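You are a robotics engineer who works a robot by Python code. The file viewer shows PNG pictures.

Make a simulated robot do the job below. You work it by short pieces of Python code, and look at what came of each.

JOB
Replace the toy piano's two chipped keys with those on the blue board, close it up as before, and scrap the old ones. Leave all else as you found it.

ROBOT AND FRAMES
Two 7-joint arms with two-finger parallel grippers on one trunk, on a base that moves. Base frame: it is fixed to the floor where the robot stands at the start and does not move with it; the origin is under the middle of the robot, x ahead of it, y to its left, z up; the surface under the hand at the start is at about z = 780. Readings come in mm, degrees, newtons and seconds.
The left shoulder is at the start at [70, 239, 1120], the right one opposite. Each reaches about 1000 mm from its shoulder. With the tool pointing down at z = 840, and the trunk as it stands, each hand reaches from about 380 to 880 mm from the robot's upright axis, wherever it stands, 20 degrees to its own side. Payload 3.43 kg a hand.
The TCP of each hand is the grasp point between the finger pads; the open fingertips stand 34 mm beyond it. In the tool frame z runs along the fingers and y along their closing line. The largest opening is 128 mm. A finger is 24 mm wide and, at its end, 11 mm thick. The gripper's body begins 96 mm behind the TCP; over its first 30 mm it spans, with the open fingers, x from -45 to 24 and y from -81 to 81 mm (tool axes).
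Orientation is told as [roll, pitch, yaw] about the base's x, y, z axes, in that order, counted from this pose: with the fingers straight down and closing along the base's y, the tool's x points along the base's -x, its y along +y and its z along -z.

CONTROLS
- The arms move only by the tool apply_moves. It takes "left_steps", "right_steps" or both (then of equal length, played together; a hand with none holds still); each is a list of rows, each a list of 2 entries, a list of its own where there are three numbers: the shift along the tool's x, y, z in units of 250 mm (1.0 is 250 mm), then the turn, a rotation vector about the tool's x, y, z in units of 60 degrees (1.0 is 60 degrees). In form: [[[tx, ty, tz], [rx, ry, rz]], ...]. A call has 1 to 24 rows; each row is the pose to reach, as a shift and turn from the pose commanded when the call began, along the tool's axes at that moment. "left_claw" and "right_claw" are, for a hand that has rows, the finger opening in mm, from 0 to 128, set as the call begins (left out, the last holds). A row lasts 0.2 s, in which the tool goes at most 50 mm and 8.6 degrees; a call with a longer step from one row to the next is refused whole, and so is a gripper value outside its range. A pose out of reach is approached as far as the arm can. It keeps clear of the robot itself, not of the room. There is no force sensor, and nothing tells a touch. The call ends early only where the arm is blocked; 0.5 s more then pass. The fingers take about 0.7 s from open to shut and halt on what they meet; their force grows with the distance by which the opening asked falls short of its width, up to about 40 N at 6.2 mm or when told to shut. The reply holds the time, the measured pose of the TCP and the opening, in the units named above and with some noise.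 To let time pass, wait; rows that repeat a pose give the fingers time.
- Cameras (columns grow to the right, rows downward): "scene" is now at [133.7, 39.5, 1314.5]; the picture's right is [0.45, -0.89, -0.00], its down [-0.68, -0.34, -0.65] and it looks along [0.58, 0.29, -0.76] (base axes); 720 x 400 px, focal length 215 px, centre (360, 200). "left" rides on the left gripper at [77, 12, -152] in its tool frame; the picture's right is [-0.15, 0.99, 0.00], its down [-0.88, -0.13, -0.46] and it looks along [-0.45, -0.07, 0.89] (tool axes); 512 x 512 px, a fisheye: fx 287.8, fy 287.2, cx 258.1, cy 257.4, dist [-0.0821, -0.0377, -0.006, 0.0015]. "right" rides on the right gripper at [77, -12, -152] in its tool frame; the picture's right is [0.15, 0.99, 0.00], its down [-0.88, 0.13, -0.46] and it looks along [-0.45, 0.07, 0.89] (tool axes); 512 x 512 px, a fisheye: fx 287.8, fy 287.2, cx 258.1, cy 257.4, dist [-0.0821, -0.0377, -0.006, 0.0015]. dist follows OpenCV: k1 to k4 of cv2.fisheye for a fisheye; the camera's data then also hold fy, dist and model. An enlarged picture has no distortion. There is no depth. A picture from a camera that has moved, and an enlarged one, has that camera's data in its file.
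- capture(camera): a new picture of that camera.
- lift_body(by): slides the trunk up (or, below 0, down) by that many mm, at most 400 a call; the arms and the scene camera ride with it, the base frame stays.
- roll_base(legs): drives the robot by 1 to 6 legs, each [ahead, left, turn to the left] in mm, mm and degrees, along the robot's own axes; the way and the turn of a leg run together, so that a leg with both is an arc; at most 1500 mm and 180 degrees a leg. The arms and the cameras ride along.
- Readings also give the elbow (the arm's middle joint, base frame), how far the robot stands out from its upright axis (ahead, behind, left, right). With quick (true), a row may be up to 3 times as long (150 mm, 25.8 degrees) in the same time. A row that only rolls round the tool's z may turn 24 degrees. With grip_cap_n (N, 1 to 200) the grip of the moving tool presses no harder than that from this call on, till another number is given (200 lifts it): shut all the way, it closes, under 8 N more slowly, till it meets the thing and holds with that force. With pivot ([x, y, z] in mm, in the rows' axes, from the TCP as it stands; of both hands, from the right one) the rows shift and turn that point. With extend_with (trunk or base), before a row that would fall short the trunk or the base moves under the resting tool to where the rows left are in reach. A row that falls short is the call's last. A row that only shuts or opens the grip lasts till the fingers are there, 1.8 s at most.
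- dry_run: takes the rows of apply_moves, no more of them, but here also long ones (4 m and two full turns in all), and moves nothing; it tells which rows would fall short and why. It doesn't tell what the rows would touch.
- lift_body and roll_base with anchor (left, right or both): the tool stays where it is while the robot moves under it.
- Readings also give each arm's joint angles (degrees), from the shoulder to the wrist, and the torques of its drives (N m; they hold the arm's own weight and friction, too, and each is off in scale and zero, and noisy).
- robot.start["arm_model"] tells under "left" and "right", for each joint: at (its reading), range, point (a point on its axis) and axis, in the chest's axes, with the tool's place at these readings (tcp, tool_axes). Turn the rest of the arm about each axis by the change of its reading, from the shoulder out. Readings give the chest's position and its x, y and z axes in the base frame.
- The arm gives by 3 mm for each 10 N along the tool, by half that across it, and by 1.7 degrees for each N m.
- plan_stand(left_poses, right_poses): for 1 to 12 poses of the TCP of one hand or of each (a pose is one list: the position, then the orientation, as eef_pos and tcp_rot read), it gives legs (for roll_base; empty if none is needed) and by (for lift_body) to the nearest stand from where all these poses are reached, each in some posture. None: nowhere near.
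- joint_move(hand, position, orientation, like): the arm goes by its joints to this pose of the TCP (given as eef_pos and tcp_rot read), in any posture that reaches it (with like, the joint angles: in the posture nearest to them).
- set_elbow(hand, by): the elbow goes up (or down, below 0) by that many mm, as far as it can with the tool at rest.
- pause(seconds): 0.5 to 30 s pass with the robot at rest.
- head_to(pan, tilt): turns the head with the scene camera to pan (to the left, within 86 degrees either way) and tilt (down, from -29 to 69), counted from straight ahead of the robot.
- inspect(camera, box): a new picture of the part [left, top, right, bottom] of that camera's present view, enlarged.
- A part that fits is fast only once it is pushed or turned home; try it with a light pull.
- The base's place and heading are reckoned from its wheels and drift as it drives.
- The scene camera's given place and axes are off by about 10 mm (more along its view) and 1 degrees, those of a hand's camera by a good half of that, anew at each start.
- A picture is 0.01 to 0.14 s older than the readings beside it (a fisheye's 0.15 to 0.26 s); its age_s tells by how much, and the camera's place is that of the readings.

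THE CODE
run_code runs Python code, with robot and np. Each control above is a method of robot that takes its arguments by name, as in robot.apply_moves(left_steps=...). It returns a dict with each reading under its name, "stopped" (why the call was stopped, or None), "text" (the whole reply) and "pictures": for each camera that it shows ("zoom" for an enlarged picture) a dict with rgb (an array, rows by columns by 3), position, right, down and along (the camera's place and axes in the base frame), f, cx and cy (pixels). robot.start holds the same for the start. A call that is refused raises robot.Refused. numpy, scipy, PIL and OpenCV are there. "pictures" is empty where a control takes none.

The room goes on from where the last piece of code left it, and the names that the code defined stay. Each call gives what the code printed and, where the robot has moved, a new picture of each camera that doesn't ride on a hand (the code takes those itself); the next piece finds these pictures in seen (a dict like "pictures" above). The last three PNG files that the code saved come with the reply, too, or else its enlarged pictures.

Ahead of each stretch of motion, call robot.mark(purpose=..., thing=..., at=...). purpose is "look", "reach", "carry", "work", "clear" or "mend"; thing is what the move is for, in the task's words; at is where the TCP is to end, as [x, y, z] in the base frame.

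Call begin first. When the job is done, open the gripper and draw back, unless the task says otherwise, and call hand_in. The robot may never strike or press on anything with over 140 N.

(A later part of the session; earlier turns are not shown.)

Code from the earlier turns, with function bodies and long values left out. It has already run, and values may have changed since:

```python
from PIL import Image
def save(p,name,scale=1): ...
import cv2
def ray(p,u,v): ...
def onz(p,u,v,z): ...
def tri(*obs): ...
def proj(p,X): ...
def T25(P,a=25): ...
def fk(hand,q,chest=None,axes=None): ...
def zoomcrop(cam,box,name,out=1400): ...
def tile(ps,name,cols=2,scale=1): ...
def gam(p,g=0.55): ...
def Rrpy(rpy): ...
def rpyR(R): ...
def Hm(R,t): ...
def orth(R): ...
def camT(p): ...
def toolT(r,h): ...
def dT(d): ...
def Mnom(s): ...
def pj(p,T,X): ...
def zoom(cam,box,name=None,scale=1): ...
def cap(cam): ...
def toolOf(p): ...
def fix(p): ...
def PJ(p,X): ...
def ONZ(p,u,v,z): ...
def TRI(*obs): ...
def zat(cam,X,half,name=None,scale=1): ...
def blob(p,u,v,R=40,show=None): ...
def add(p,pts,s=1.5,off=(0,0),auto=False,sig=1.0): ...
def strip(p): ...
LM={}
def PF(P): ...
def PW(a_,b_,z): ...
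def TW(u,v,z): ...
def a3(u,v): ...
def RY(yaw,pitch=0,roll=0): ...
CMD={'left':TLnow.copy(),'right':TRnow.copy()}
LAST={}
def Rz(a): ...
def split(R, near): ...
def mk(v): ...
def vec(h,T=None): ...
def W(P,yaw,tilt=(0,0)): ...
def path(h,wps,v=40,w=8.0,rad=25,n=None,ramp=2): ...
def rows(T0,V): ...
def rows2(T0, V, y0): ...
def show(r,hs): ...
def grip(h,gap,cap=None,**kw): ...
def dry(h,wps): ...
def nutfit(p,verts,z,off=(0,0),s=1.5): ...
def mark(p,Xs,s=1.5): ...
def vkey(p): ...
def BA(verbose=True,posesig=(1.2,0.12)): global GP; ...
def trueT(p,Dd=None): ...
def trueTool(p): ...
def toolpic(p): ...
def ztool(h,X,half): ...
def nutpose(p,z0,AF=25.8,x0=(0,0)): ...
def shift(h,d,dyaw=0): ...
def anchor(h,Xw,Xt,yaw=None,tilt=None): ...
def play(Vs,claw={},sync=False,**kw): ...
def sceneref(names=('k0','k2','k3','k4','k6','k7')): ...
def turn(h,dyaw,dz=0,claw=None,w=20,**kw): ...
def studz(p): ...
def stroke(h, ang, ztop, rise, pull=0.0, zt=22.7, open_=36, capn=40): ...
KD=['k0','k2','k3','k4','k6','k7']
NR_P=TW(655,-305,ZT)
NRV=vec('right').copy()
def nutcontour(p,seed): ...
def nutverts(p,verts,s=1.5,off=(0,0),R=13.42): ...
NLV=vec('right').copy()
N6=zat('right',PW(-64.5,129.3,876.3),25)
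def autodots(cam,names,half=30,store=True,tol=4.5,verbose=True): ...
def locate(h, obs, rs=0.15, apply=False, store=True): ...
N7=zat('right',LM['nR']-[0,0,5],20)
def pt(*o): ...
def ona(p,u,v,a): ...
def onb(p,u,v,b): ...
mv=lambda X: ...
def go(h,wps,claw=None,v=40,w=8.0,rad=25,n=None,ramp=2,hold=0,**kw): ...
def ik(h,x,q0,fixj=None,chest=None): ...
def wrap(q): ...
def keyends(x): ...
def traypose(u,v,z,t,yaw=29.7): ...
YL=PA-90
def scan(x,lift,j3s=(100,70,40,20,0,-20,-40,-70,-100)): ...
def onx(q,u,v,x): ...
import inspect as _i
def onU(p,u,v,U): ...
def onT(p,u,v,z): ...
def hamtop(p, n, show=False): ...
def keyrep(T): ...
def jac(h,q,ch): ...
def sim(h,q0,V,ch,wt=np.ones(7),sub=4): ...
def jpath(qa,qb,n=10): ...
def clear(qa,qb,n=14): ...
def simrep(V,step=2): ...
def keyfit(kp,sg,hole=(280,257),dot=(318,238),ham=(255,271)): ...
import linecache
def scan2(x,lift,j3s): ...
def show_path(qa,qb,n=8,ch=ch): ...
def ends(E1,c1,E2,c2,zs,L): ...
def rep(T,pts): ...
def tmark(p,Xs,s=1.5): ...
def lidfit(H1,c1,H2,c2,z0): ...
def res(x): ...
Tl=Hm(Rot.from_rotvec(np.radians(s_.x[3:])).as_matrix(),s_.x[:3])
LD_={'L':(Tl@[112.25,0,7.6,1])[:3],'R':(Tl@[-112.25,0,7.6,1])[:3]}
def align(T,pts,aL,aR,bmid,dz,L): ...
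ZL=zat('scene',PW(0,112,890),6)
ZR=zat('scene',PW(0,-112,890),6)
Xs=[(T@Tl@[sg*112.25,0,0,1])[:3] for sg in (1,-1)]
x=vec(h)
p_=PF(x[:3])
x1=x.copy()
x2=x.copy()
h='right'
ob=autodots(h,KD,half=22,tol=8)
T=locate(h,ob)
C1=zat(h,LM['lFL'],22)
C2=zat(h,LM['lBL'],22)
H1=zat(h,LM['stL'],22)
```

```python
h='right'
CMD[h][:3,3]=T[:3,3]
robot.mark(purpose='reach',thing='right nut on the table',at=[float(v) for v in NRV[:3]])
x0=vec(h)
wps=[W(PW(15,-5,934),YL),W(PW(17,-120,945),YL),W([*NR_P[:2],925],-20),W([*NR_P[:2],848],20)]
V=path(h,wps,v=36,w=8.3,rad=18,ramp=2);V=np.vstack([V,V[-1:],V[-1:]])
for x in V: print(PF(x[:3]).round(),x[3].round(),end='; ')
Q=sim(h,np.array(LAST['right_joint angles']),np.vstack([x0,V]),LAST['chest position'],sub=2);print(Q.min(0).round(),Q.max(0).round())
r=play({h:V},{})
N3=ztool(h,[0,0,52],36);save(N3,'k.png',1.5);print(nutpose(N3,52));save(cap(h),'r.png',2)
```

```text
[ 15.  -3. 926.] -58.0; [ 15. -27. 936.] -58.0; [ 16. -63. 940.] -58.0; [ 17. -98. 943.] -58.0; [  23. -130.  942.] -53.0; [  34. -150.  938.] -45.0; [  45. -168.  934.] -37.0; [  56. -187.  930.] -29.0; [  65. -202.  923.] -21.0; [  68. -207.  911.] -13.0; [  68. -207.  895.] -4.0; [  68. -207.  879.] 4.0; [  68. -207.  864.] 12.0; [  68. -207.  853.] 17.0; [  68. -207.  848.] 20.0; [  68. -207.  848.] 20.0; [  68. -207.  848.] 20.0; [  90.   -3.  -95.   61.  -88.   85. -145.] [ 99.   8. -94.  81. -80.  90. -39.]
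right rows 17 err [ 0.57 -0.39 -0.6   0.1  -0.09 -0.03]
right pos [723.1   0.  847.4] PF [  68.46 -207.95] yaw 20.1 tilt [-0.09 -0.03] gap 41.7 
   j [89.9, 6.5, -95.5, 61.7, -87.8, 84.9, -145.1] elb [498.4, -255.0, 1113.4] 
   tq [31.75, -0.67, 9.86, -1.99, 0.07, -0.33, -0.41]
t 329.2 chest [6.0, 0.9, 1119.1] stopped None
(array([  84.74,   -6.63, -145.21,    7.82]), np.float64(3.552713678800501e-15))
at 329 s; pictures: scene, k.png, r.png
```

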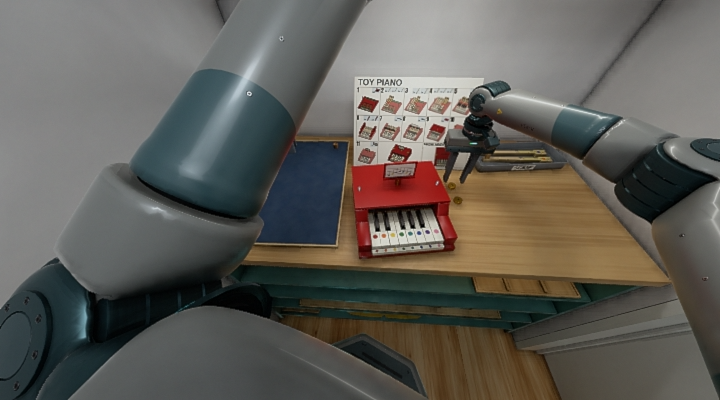

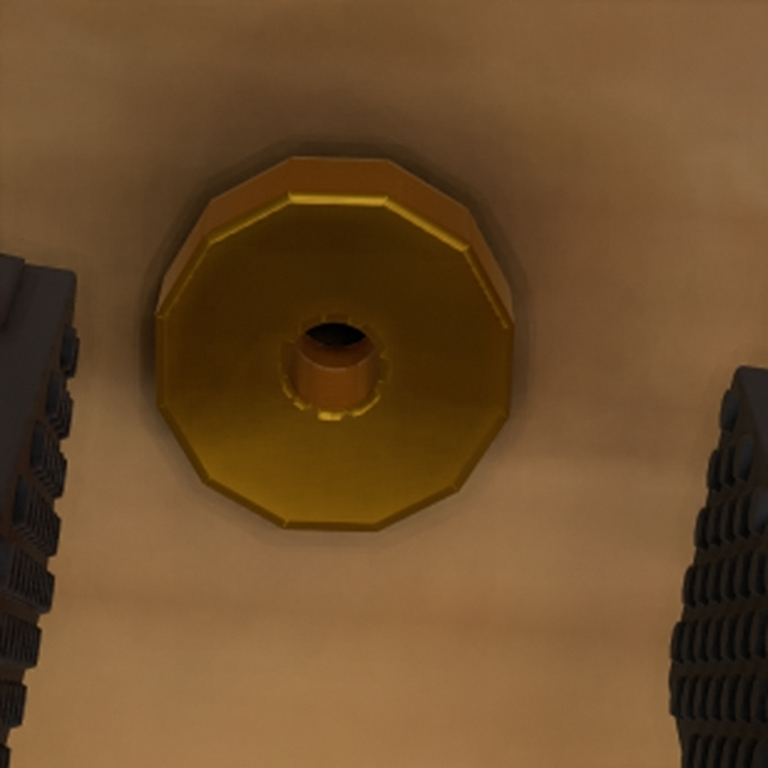

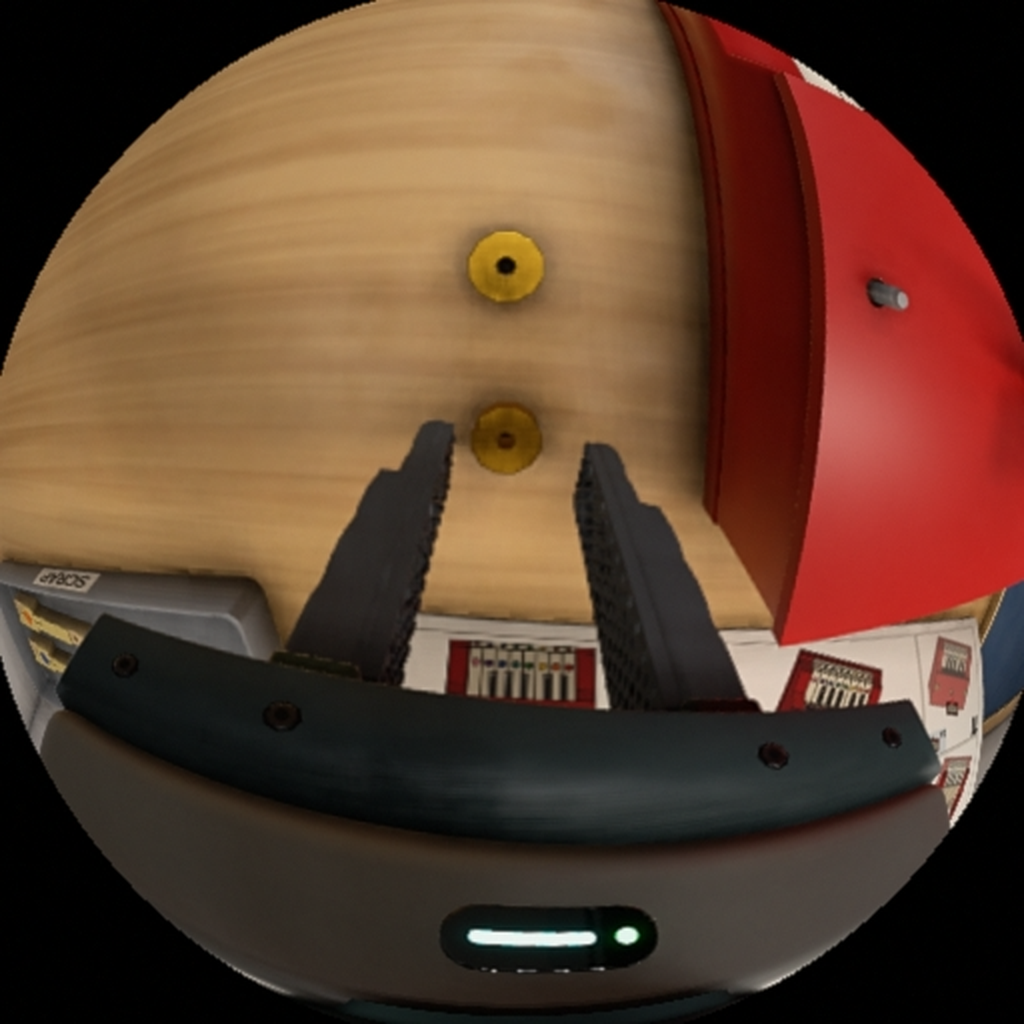

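```python
h='right'
def nutv(p,verts,s=1.5,off=(0,0),R=13.42):
    X=nutverts(p,verts,s,off,R);P=np.array([onT(p,(u-off[0])/s,(v-off[1])/s,X[2])[:2] for u,v in verts])-X[:2]
    a=np.degrees(np.angle(np.exp(1j*12*(np.arctan2(P[:,1],P[:,0])-np.pi/12)).mean())/12)
    return X,a
X,a=nutv(N3,[(287,193),(388,196),(469,245),(512,326),(509,416),(458,491),(378,531),(283,528),(204,483),(159,405),(156,317),(206,238)]);print(X,a,onT(N3,334/1.5,367/1.5,X[2]-0.3))
```

```text
[ 0.63 -3.75 54.18] -6.790055721834341 [ 0.72 -3.79 53.88]
at 329 s; pictures: none, as the robot has not moved
```

```python
h='right'
Pg=(CMD[h]@np.array([0.65,-3.77,53.9-23.0,1]))[:3];print(Pg)
r=go(h,[W(Pg+[0,0,14],25.5),W(Pg,26.8)],v=12,rad=6,hold=2)
N4=ztool(h,[0,0,24],40);save(tmark(N4,[[0,0,23]]),'k.png') if False else Image.fromarray(tmark(N4,[[0,0,23]]+[[13.42*np.cos(t),13.42*np.sin(t),23.3] for t in np.radians(np.arange(15,360,30))])).save('k.png')
```

```text
[723.21  -3.37 817.1 ]
right rows 7 err [ 2.69  2.17 -0.9   0.2  -0.04 -0.13]
right pos [725.9  -1.2 816.2] PF [  70.2  -210.45] yaw 27.0 tilt [-0.04 -0.13] gap 41.7 
   j [87.5, 6.5, -96.3, 60.9, -89.2, 82.7, -152.5] elb [494.4, -253.2, 1098.7] 
   tq [30.91, -1.76, 9.63, -2.79, -0.02, -0.4, -0.41]
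t 330.6 chest [6.0, 0.9, 1119.1] stopped None
at 331 s; pictures: scene, k.png
```

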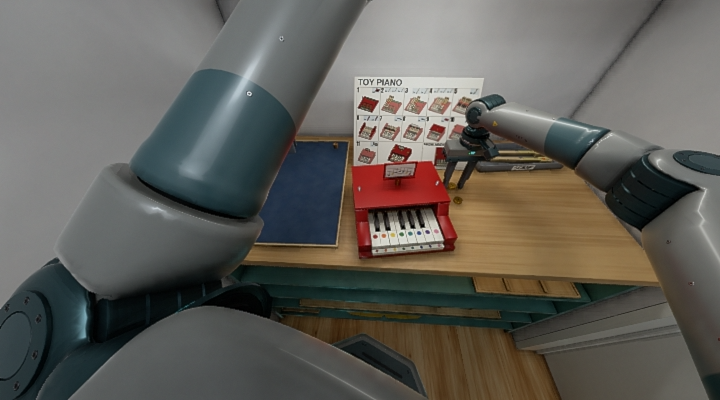

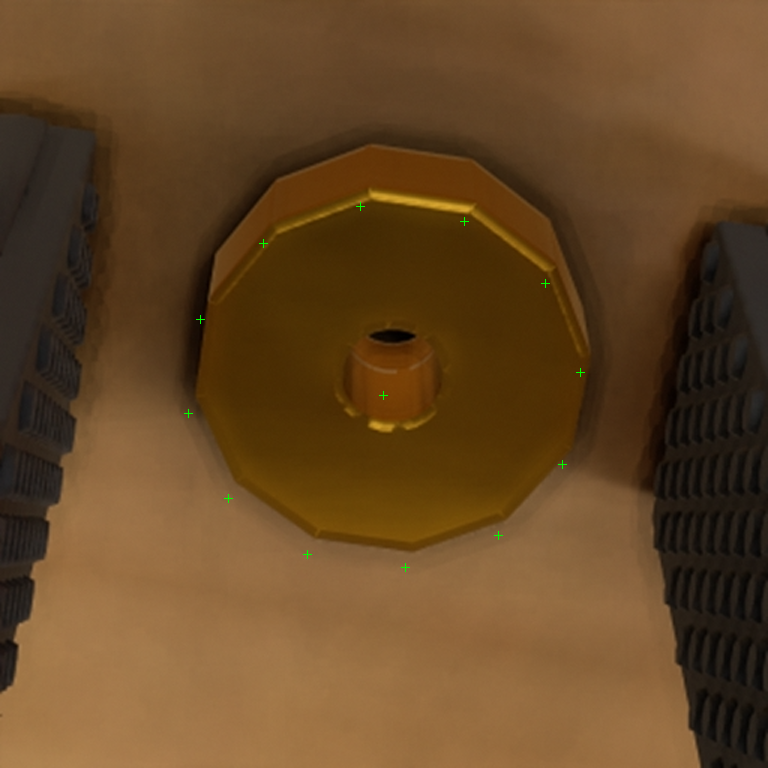

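```python
h='right'
X,a=nutv(N4,[(370,189),(475,205),(555,267),(589,357),(570,450),(506,519),(413,551),(315,537),(238,481),(197,396),(209,303),(274,227)]);print(X,a)
Pg=(CMD[h]@np.array([X[0],X[1],X[2]-23.3,1]))[:3]
r=play({h:W(Pg,26.8)[None]},{h:0},grip_cap_n=40,quiet=True)
if r['right_finger_gap']>27: r=grip(h,0,quiet=True)
print(r['right_finger_gap'])
robot.mark(purpose='carry',thing='right nut onto its stud',at=[float(v) for v in PW(0,-112.3,917)])
x0=vec(h)
wps=[W([x0[0],x0[1],948],35),W(PW(0,-112.3,950),47),W(PW(0,-112.3,932),47)]
r=go(h,wps,v=34,rad=18,ramp=3,hold=2)
N4=ztool(h,[0,0,24],40);Image.fromarray(tmark(N4,[[0,0,23]]+[[13.42*np.cos(t),13.42*np.sin(t),23.3] for t in np.radians(np.arange(15,360,30))])).save('k.png')
ob=autodots(h,KD,half=22,tol=10)
if ob: T=locate(h,ob)
save(cap(h),'r.png',2);print(sceneref().mean(0));Zs=zat('scene',LM['stR'],9);Image.fromarray(mark(Zs,[LM['stR']],2)).save('s.png')
```

```text
[ 0.97  0.48 24.18] 0.30602336407490305
25.7
right rows 13 err [ 1.91  0.62  1.4   0.3  -0.06 -0.36]
right pos [616.2  45.3 933.4] PF [   1.95 -112.78] yaw 47.3 tilt [-0.06 -0.36] gap 25.7 
   j [96.0, 8.8, -91.7, 84.8, -84.5, 89.6, -151.4] elb [495.8, -272.8, 1172.6] 
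   tq [28.83, -0.75, 10.62, -3.11, 0.0, -0.41, -0.43]
t 334.1 chest [5.3, 0.9, 1125.2] stopped None
k0 1.06; k2 1.06; k3 1.07; k4 1.07; k6 1.07; k7 1.07; 
located [   2.05 -112.23  933.14] [47.23 -0.09 -0.17] minus cmd (piano axes) [2.05 0.07 1.14] [ 0.23 -0.09 -0.17] res 0.08
[-0.02  0.08]
at 334 s; pictures: scene, k.png, r.png, s.png
```

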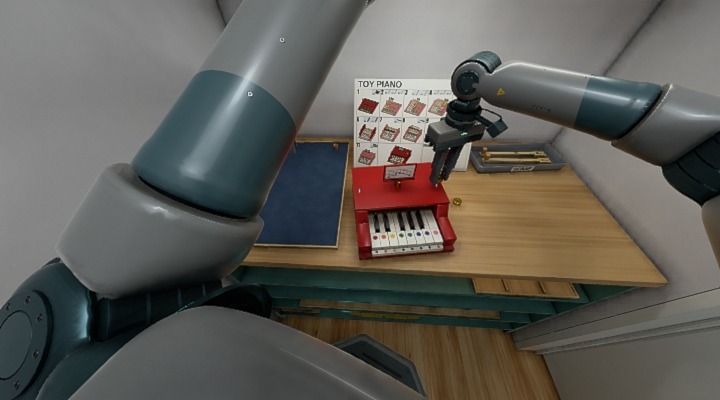

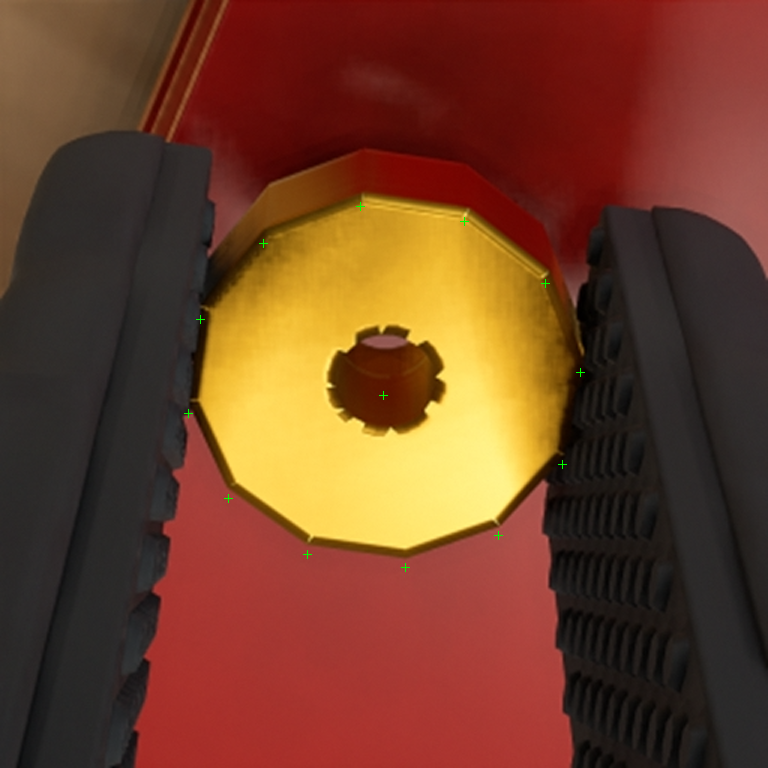

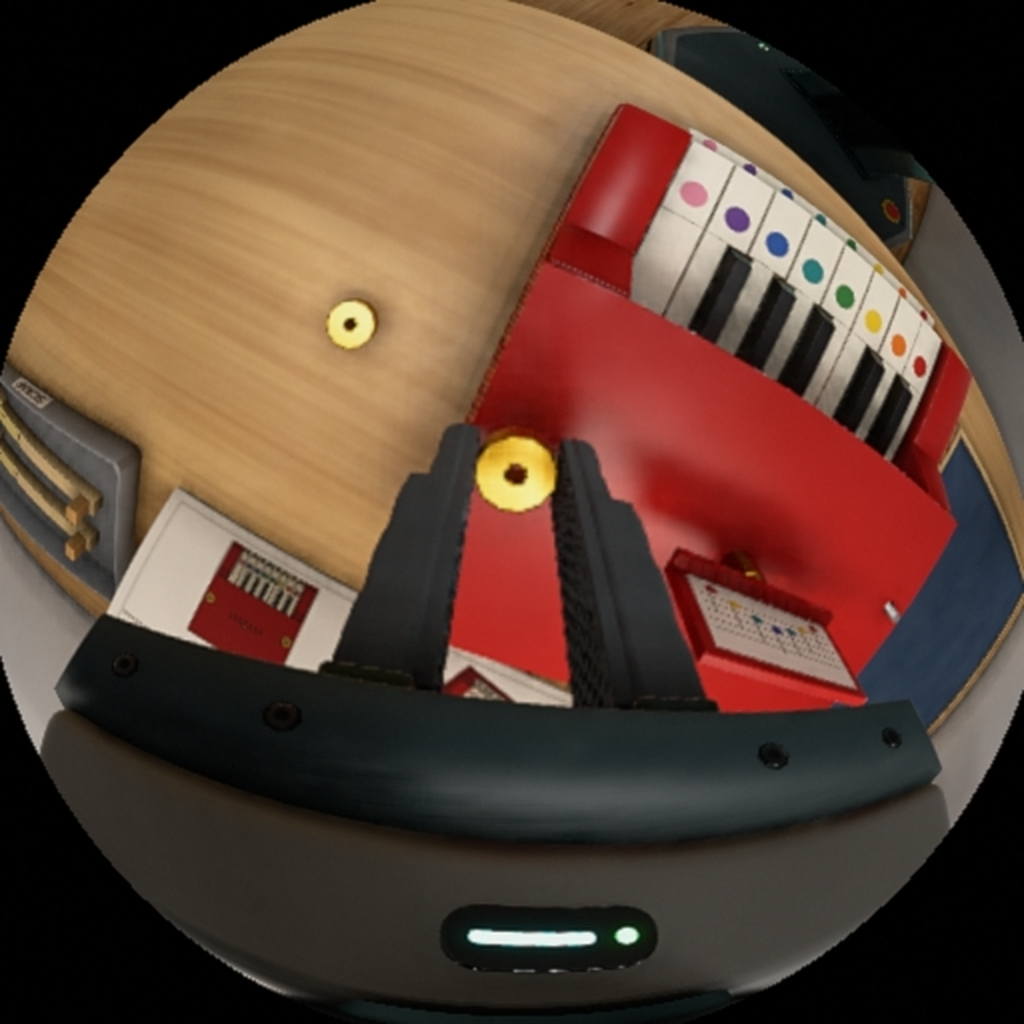

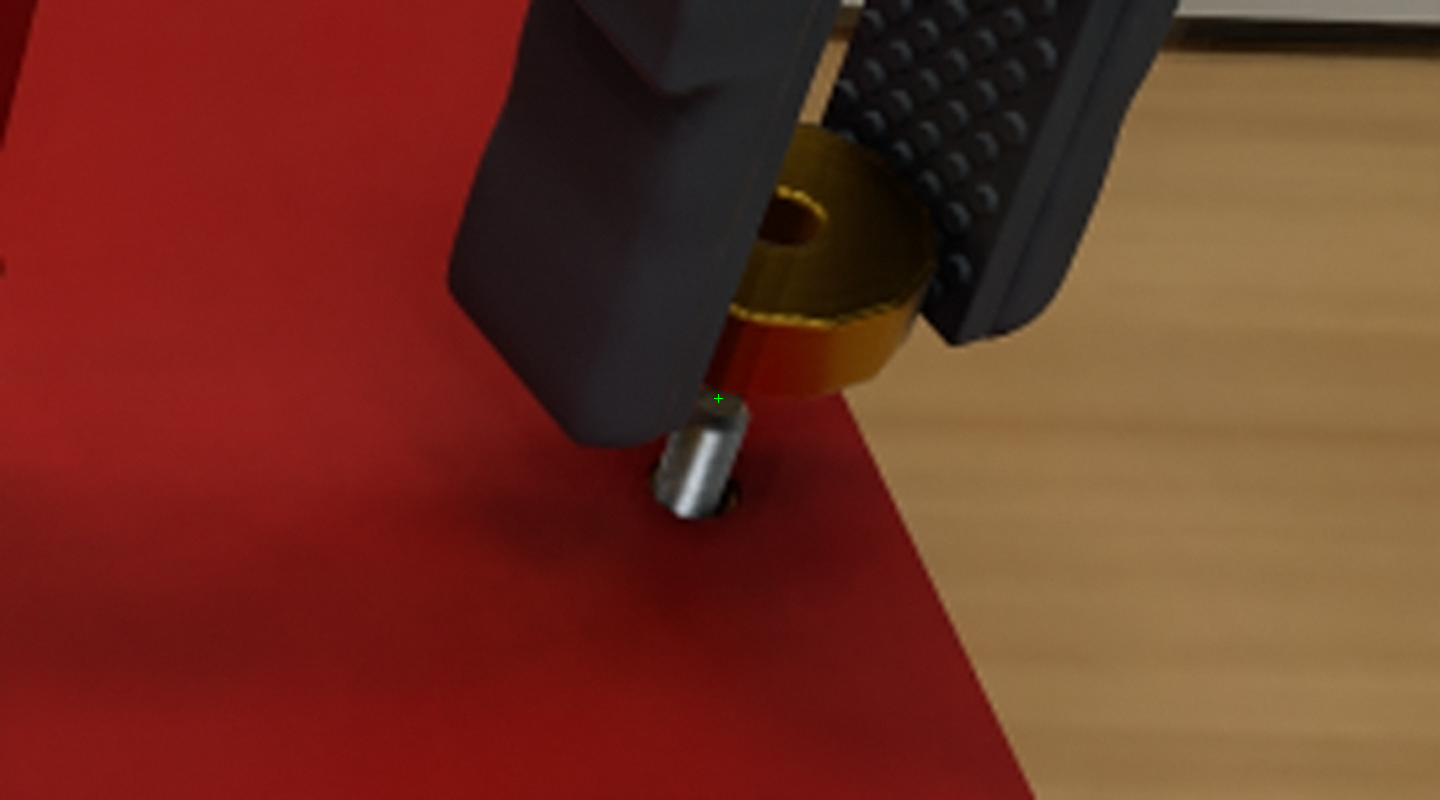

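```python
h='right'
X,a=nutv(N4,[(363,194),(469,209),(549,272),(581,361),(563,455),(499,524),(406,556),(308,542),(230,486),(191,401),(202,307),(266,231)]);print(X,a)
NT={'top':np.array([X[0],X[1],X[2]-0.3]),'bot':np.array([X[0],X[1],X[2]+14.0])}
rep(T,NT)
ST=LM['stR']
def tonut(T,z):
    B=(T@np.r_[NT['bot'],1])[:3];x=vec(h);x[:3]+=np.r_[ST[:2]-B[:2],z-B[2]];return x
r=go(h,[tonut(T,889.0)],v=4,w=1,hold=2)
ob=autodots(h,KD,half=22,tol=10);T=locate(h,ob);rep(T,NT)
print(sceneref().mean(0));Zs=zat('scene',LM['stR'],9);Image.fromarray(mark(Zs,[LM['stR'],(T@np.r_[NT['top'],1])[:3]],2)).save('s.png')
```

```text
[ 0.74  0.02 23.74] 0.3675155379331392
   top [   1.37 -112.47  909.7 ]
   bot [   1.4  -112.51  895.4 ]
right rows 6 err [ 0.96  1.84 -0.3   0.3  -0.13 -0.29]
right pos [614.   46.  925.3] PF [   0.45 -111.02] yaw 47.3 tilt [-0.13 -0.29] gap 25.7 
   j [95.5, 9.0, -92.0, 85.6, -85.0, 89.2, -150.9] elb [491.6, -277.1, 1166.0] 
   tq [28.45, -0.89, 10.92, -2.41, 0.01, -0.41, -0.37]
t 335.3 chest [5.3, 0.8, 1125.2] stopped None
k0 1.06; k2 1.06; k3 1.06; k4 1.06; k6 1.07; k7 1.07; 
located [  -0.72 -111.1   925.25] [47.29 -0.08 -0.19] minus cmd (piano axes) [ 0.62  0.97 -0.36] [ 0.29 -0.08 -0.19] res 0.08
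   top [  -1.39 -111.34  901.81]
   bot [  -1.36 -111.38  887.51]
[-0.    0.07]
at 335 s; pictures: scene, s.png
```

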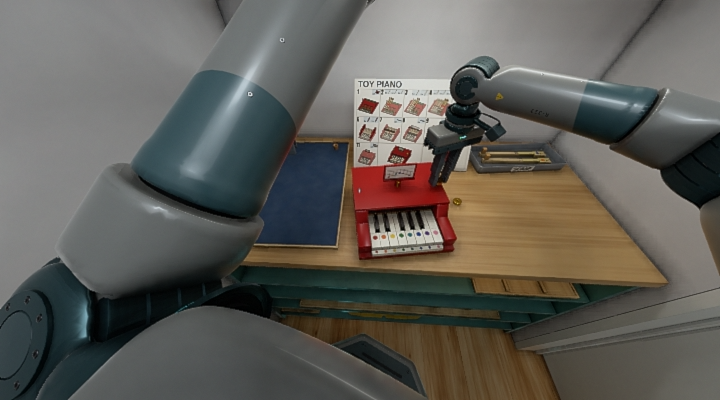

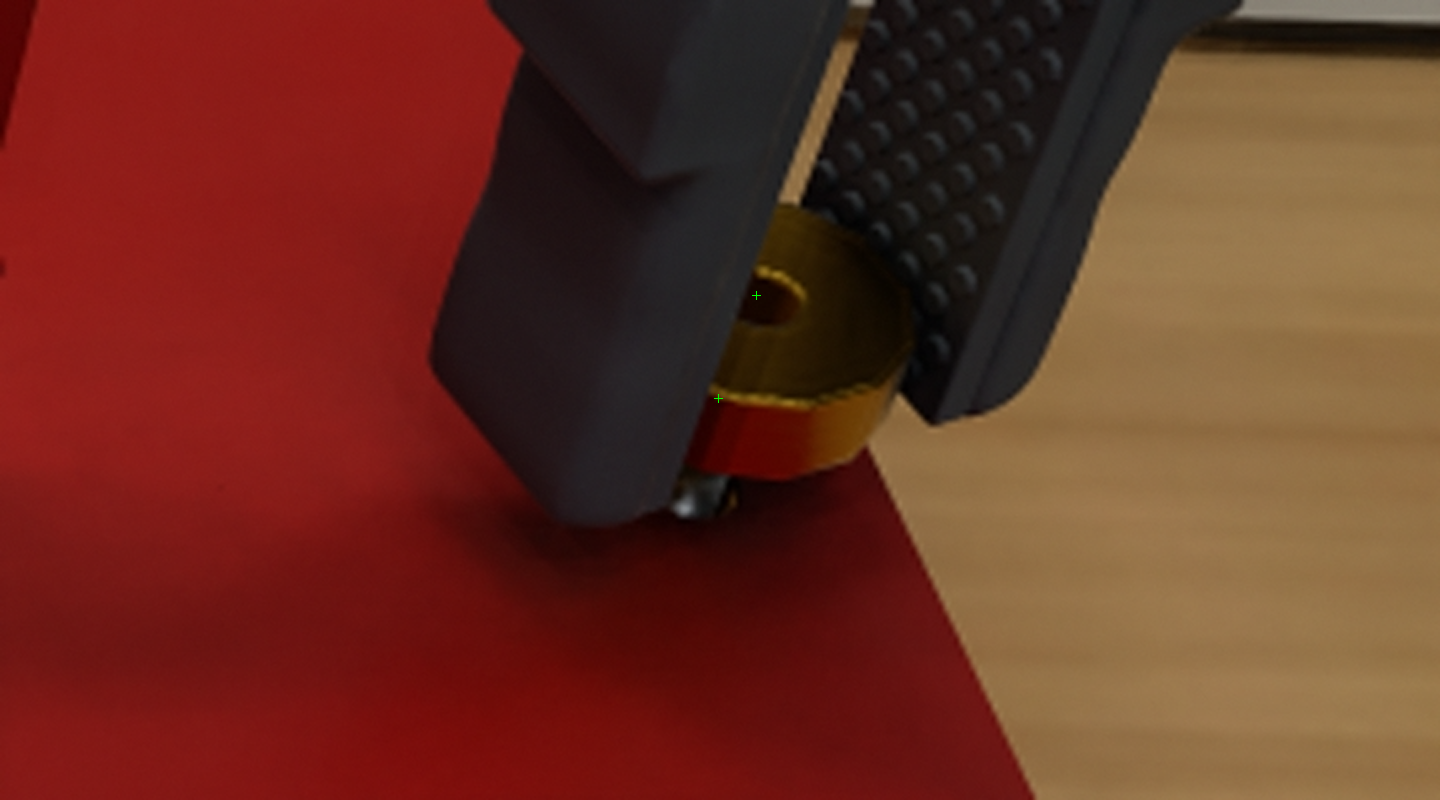

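```python
h='right'
x=tonut(T,887.3);x0=vec(h);x[:2]=x0[:2]+(x[:2]-x0[:2])*0.7
r=go(h,[x],v=1,w=1,hold=2)
ob=autodots(h,KD,half=22,tol=10);T=locate(h,ob);rep(T,NT)
```

```text
right rows 5 err [ 0.88  1.54 -0.5   0.3  -0.13 -0.29]
right pos [615.1  45.7 924.9] PF [   1.23 -111.86] yaw 47.3 tilt [-0.13 -0.29] gap 25.7 
   j [95.5, 9.0, -92.0, 85.2, -85.0, 89.2, -151.2] elb [497.9, -273.5, 1163.4] 
   tq [28.91, -0.36, 11.31, -2.36, 0.06, -0.31, -0.36]
t 336.4 chest [5.3, 0.8, 1125.2] stopped None
k0 1.05; k2 1.05; k3 1.05; k4 1.06; k6 1.05; k7 1.06; 
located [   0.63 -111.65  924.32] [47.3  -0.1  -0.17] minus cmd (piano axes) [ 0.97  1.05 -1.07] [ 0.3  -0.1  -0.17] res 0.08
   top [  -0.05 -111.9   900.88]
   bot [  -0.03 -111.94  886.58]
at 336 s; pictures: scene, 1945_zoom.png, 1947_zoom.png, 1949_zoom.png
```

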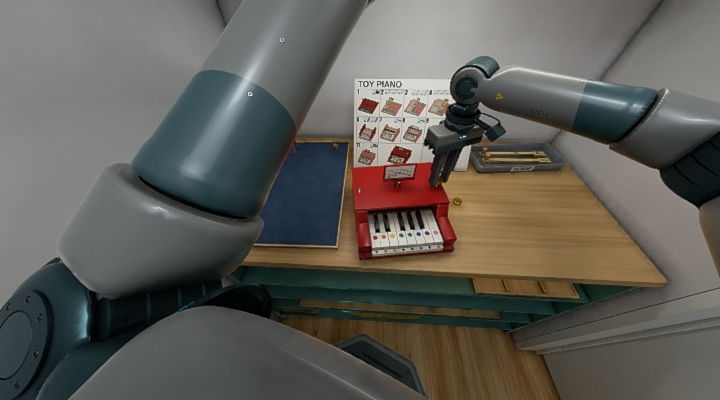

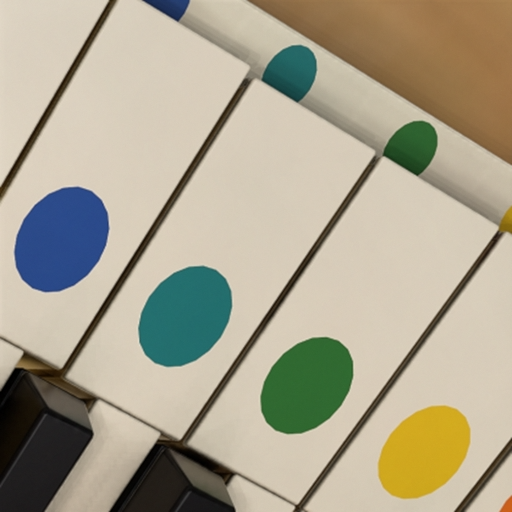

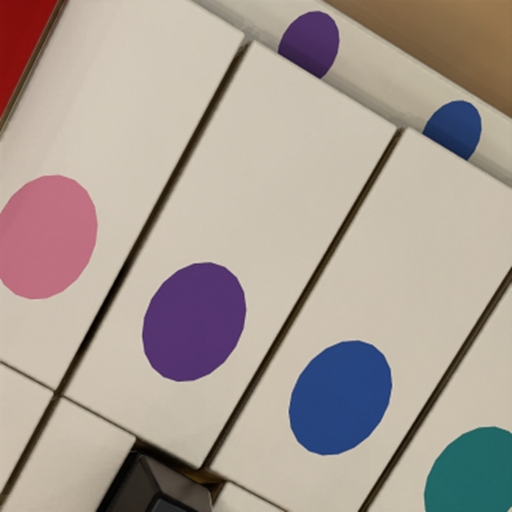

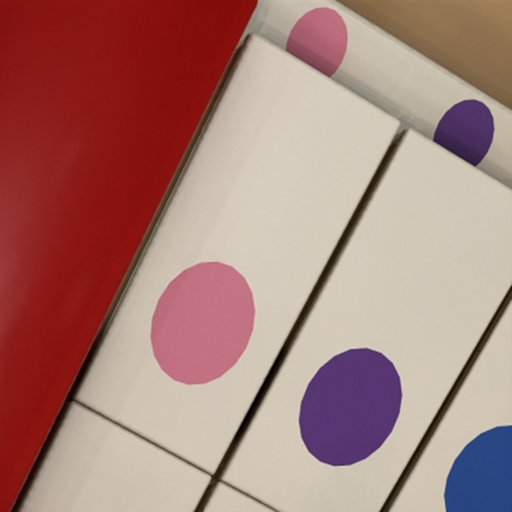

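```python
h='right'
x=tonut(T,879.6);x0=vec(h);x[:2]=x0[:2]+(x[:2]-x0[:2])*0.7
r=go(h,[x],v=2,w=1,hold=2)
ob=autodots(h,KD,half=22,tol=10);T=locate(h,ob);rep(T,NT)
N5=ztool(h,[0,0,24],40);print(sceneref().mean(0));Zs=zat('scene',LM['stR'],9)
tile([tmark(N5,[NT['top']]),mark(Zs,[LM['stR'],(T@np.r_[NT['top'],1])[:3]],1.2)],'k.png')
```

```text
right rows 8 err [ 2.2   2.01  0.08  0.3  -0.05 -0.5 ]
right pos [616.6  46.  918.5] PF [   2.66 -112.4 ] yaw 47.3 tilt [-0.05 -0.5 ] gap 25.7 
   j [95.0, 9.1, -92.3, 85.5, -85.6, 88.7, -151.1] elb [494.7, -275.2, 1158.3] 
   tq [28.73, -0.69, 10.76, -2.08, 0.48, 0.1, -0.41]
t 338.2 chest [5.5, 1.0, 1125.1] stopped None
k0 1.04; k2 1.05; k3 1.05; k4 1.05; k6 1.05; k7 1.05; 
located [   0.66 -112.2   918.14] [47.3   0.1  -0.33] minus cmd (piano axes) [ 0.94  0.73 -0.27] [ 0.3   0.1  -0.33] res 0.07
   top [   0.07 -112.41  894.7 ]
   bot [   0.16 -112.44  880.4 ]
[-0.01  0.01]
at 338 s; pictures: scene, k.png
```

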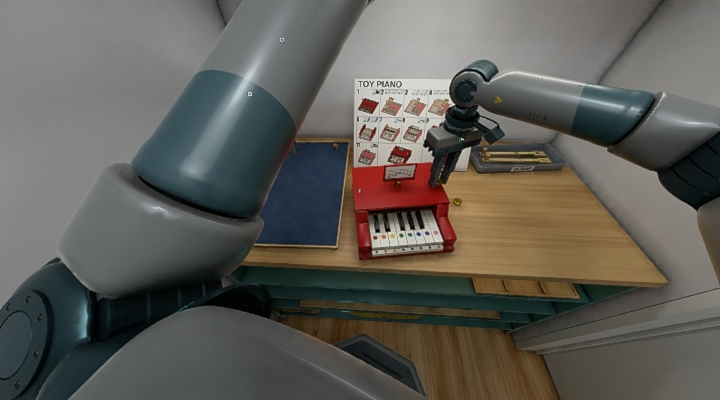

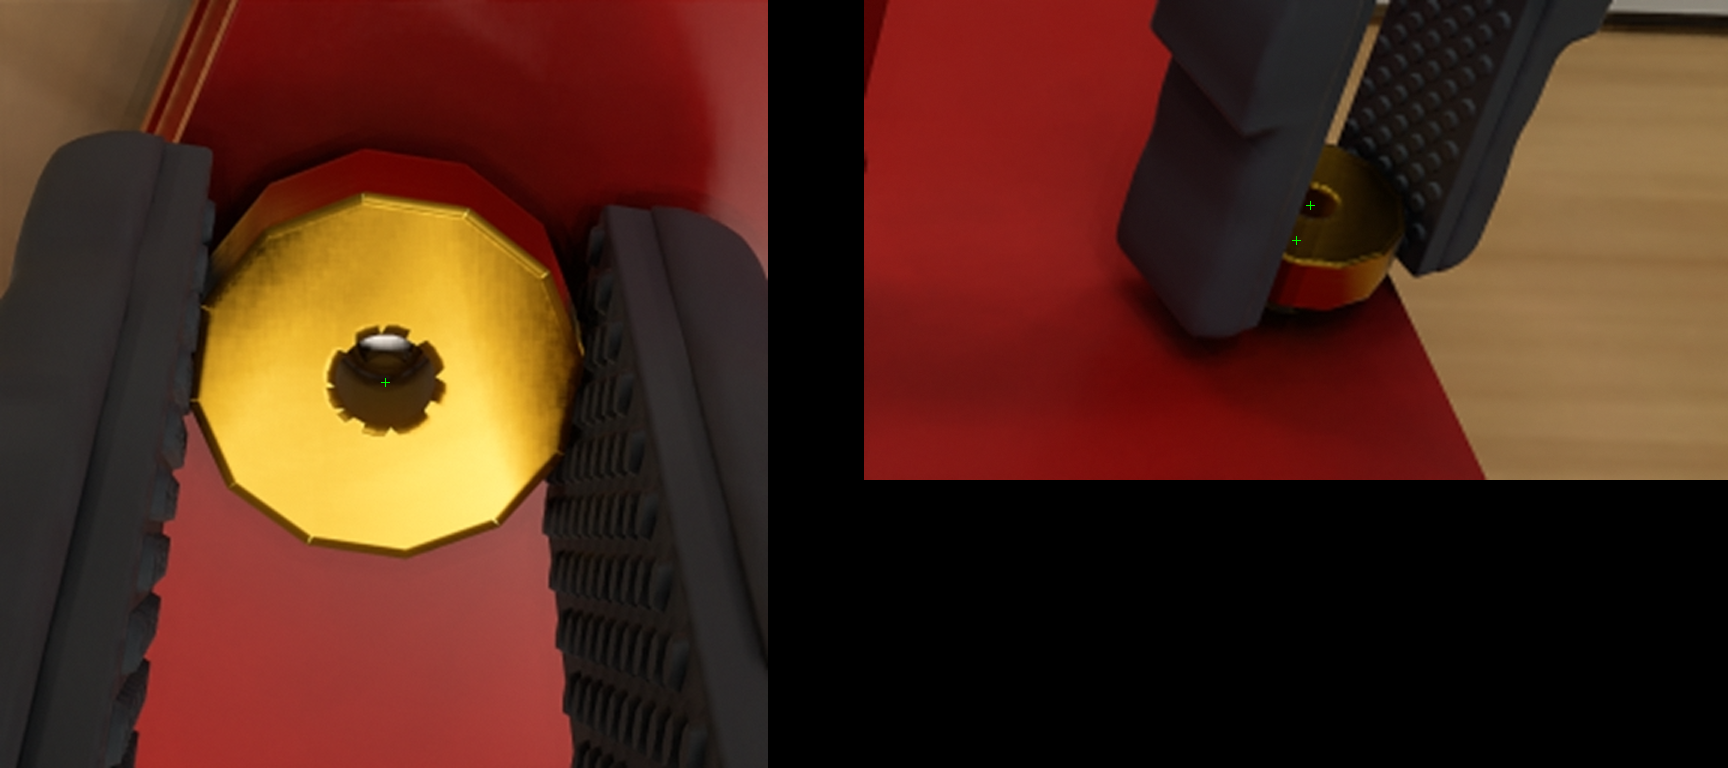

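```python
h='right'
print(LAST.get("right joints allow a turn about the tool's z of"))
def screw(h,ang,dz,off=(0,0),w=22,ramp=1,hold=0,claw=None,**kw):
    x0=vec(h);ax=(CMD[h]@np.array([*off,0,1]))[:3]
    x=x0.copy();x[3]+=ang;x[2]+=dz
    V=path(h,[x],w=w,ramp=ramp)
    for v in V: v[:2]=ax[:2]-(mk(v)[:3,:3]@np.array([*off,0]))[:2]
    if hold: V=np.vstack([V]+[V[-1:]]*hold)
    return play({h:V},{h:claw} if claw is not None else {},quiet=True,**kw)
def nutstate(h,show=True):
    r=LAST;ob=autodots(h,KD,half=22,tol=10,verbose=False)
    T=locate(h,ob) if len(ob)>=3 else None
    p=ztool(h,[0,0,24],40)
    print('  cmd yaw',round(vec(h)[3],1),'read yaw',r[h+'_tcp_rot'][2],'j7',r[h+'_joint angles'][6],'tq',r[h+'_joint torques'][4:],'gap',r[h+'_finger_gap'],'z-cmd',round(r[h+'_eef_pos'][2]-vec(h)[2],1),'piano',sceneref().mean(0).round(2),'stud',studz(p),r['stopped'])
    return T,p
robot.mark(purpose='work',thing='screw the right nut tight',at=[float(v) for v in PW(0,-112.3,913.5)])
r=screw(h,-315,-1.4,off=(0.74,0),hold=1)
T2,p=nutstate(h)
if T2 is not None: rep(T2,NT)
Zs=zat('scene',LM['stR'],9)
tile([tmark(p,[NT['top']]),mark(Zs,[LM['stR']+[0,0,7.3],LM['nR']],1.2)],'k.png');save(cap(h),'r.png',1.5)
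```

```text
[350.0, -20.0]
located [   0.53 -111.36  915.82] [-267.09    0.07   -0.05] minus cmd (piano axes) [ 1.15  1.12 -1.19] [ 0.91  0.07 -0.05] res 0.07
  cmd yaw -268.0 read yaw 92.3 j7 161.4 tq [0.7, -0.04, -0.35] gap 25.7 z-cmd -1.1 piano [-0.07  0.08] stud (array([ 0.  ,  0.32, 30.88]), np.int32(625)) None
   top [   0.18 -111.99  892.38]
   bot [   0.2  -111.98  878.08]
at 342 s; pictures: scene, k.png, r.png
```

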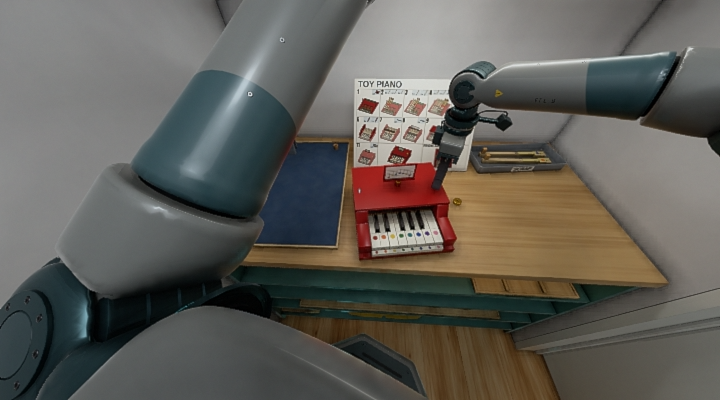

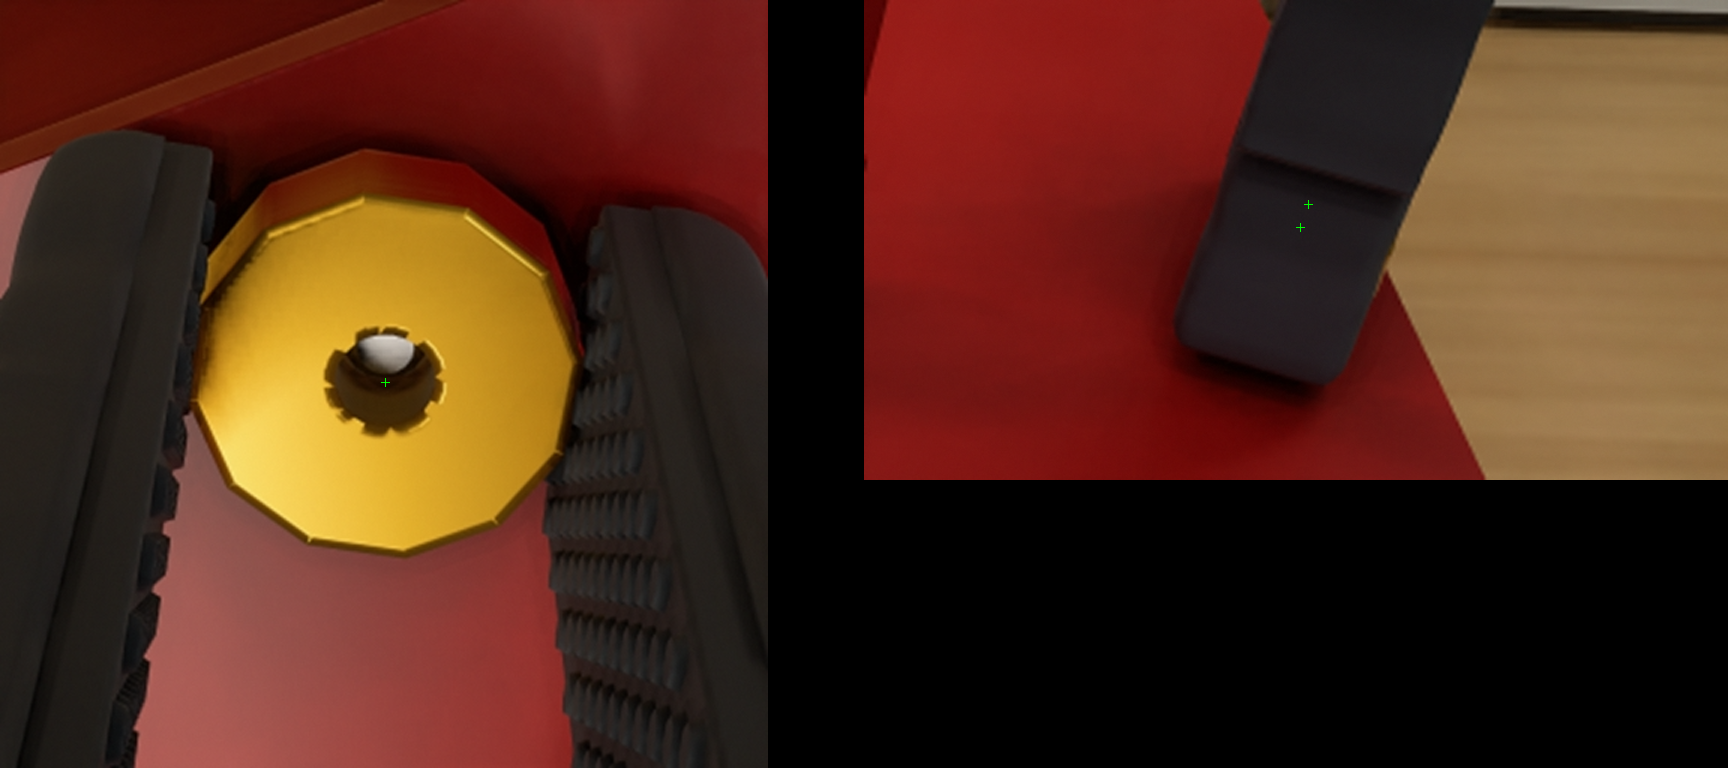

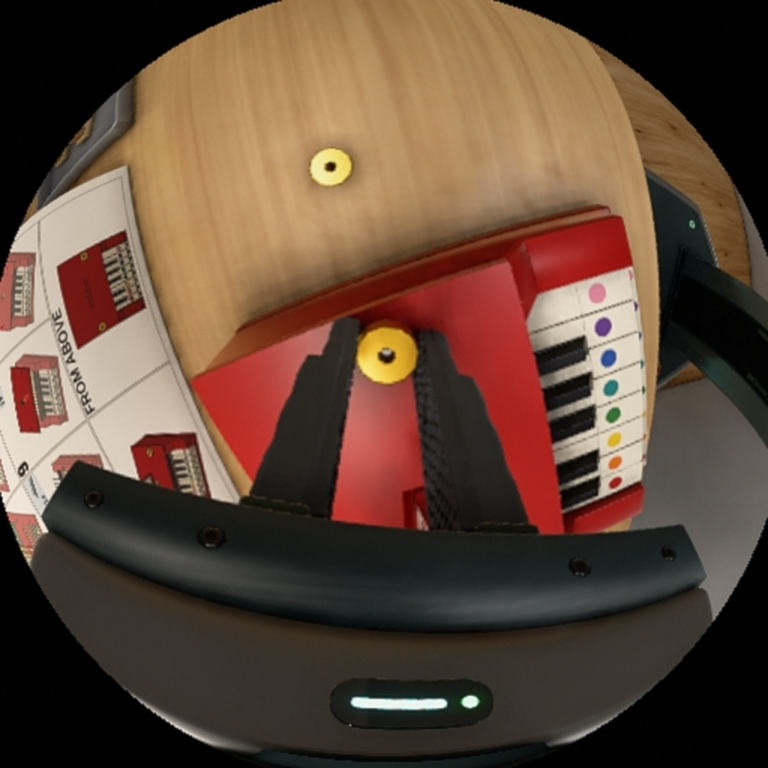

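```python
h='right'
def regrip(h,ang,off=(0,0),dz=0,capn=40):
    play({h:vec(h)[None]},{h:36},quiet=True)
    screw(h,ang,dz,off=off,w=23.5,ramp=1)
    r=grip(h,0,capn,quiet=True)
    return r
r=regrip(h,330,off=(0.6,0))
T,p=nutstate(h)
tile([tmark(p,[NT['top']]+[[NT['top'][0]+13.42*np.cos(t),13.42*np.sin(t),23.74] for t in np.radians(np.arange(15,360,30))])],'k.png',cols=1)
print(r['right_joint angles'])
try: print(nutpose(p,23.5))
except Exception as e: print(e)
```

```text
located [   0.57 -112.17  916.35] [62.23  0.09 -0.18] minus cmd (piano axes) [ 0.98  0.53 -0.66] [ 0.23  0.09 -0.18] res 0.05
  cmd yaw 62.0 read yaw 62.2 j7 -165.9 tq [0.66, 0.05, -0.43] gap 24.7 z-cmd -0.2 piano [-0.18  0.07] stud (array([ 0.  ,  0.01, 28.96]), np.int32(692)) None
[93.6, 9.2, -91.3, 85.6, -86.8, 89.2, -165.9]
(array([-2.09,  0.38, 29.15,  0.02]), np.float64(0.08077919825003388))
at 347 s; pictures: scene, k.png
```

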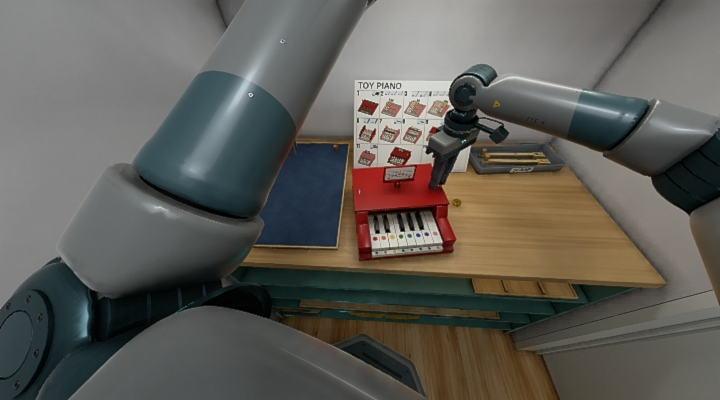

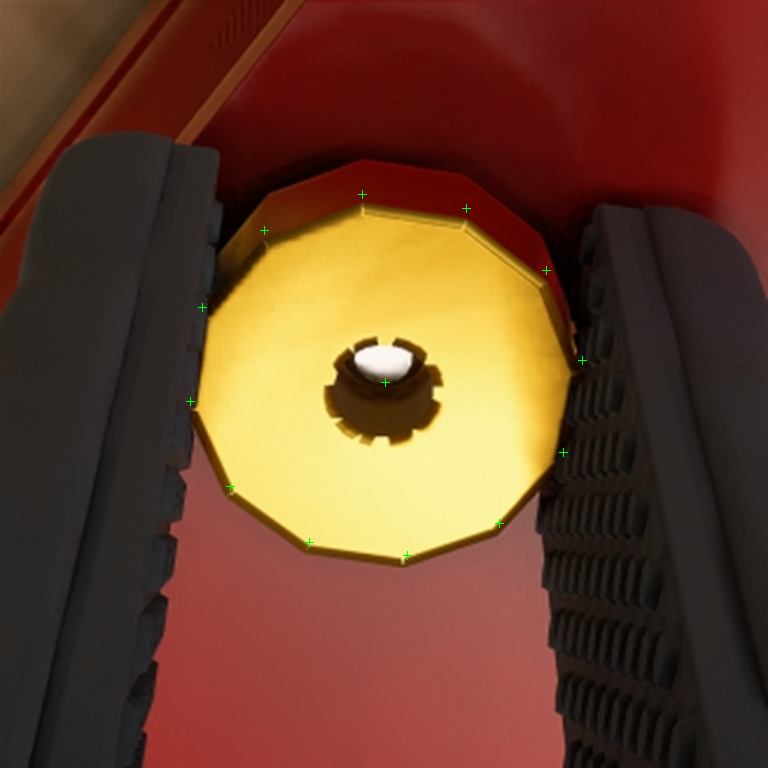

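```python
X,a=nutv(p,[(363,206),(466,220),(544,284),(577,371),(559,463),(497,534),(403,567),(308,553),(229,495),(191,409),(203,317),(266,243)]);print(X,a,PF((T@np.r_[X-[0,0,0.3],1])[:3]))
pn=ztool(h,[0,0,24],43)
def crop(q): return cv2.resize(q['rgb'][196:326,191:321],None,fx=4,fy=4,interpolation=cv2.INTER_CUBIC)
tile([crop(N6),crop(N7),crop(pn)],'k.png',cols=3)
tile([N6,N7,pn],'k2.png',cols=3)
print(studz(N6),studz(N7),studz(pn))
```

```text
[-0.51  0.07 24.7 ] 0.4356546509063744 [   1.07 -111.87  891.95]
None None (array([ 0.  ,  0.06, 28.85]), np.int32(600))
at 347 s; pictures: k.png, k2.png
```

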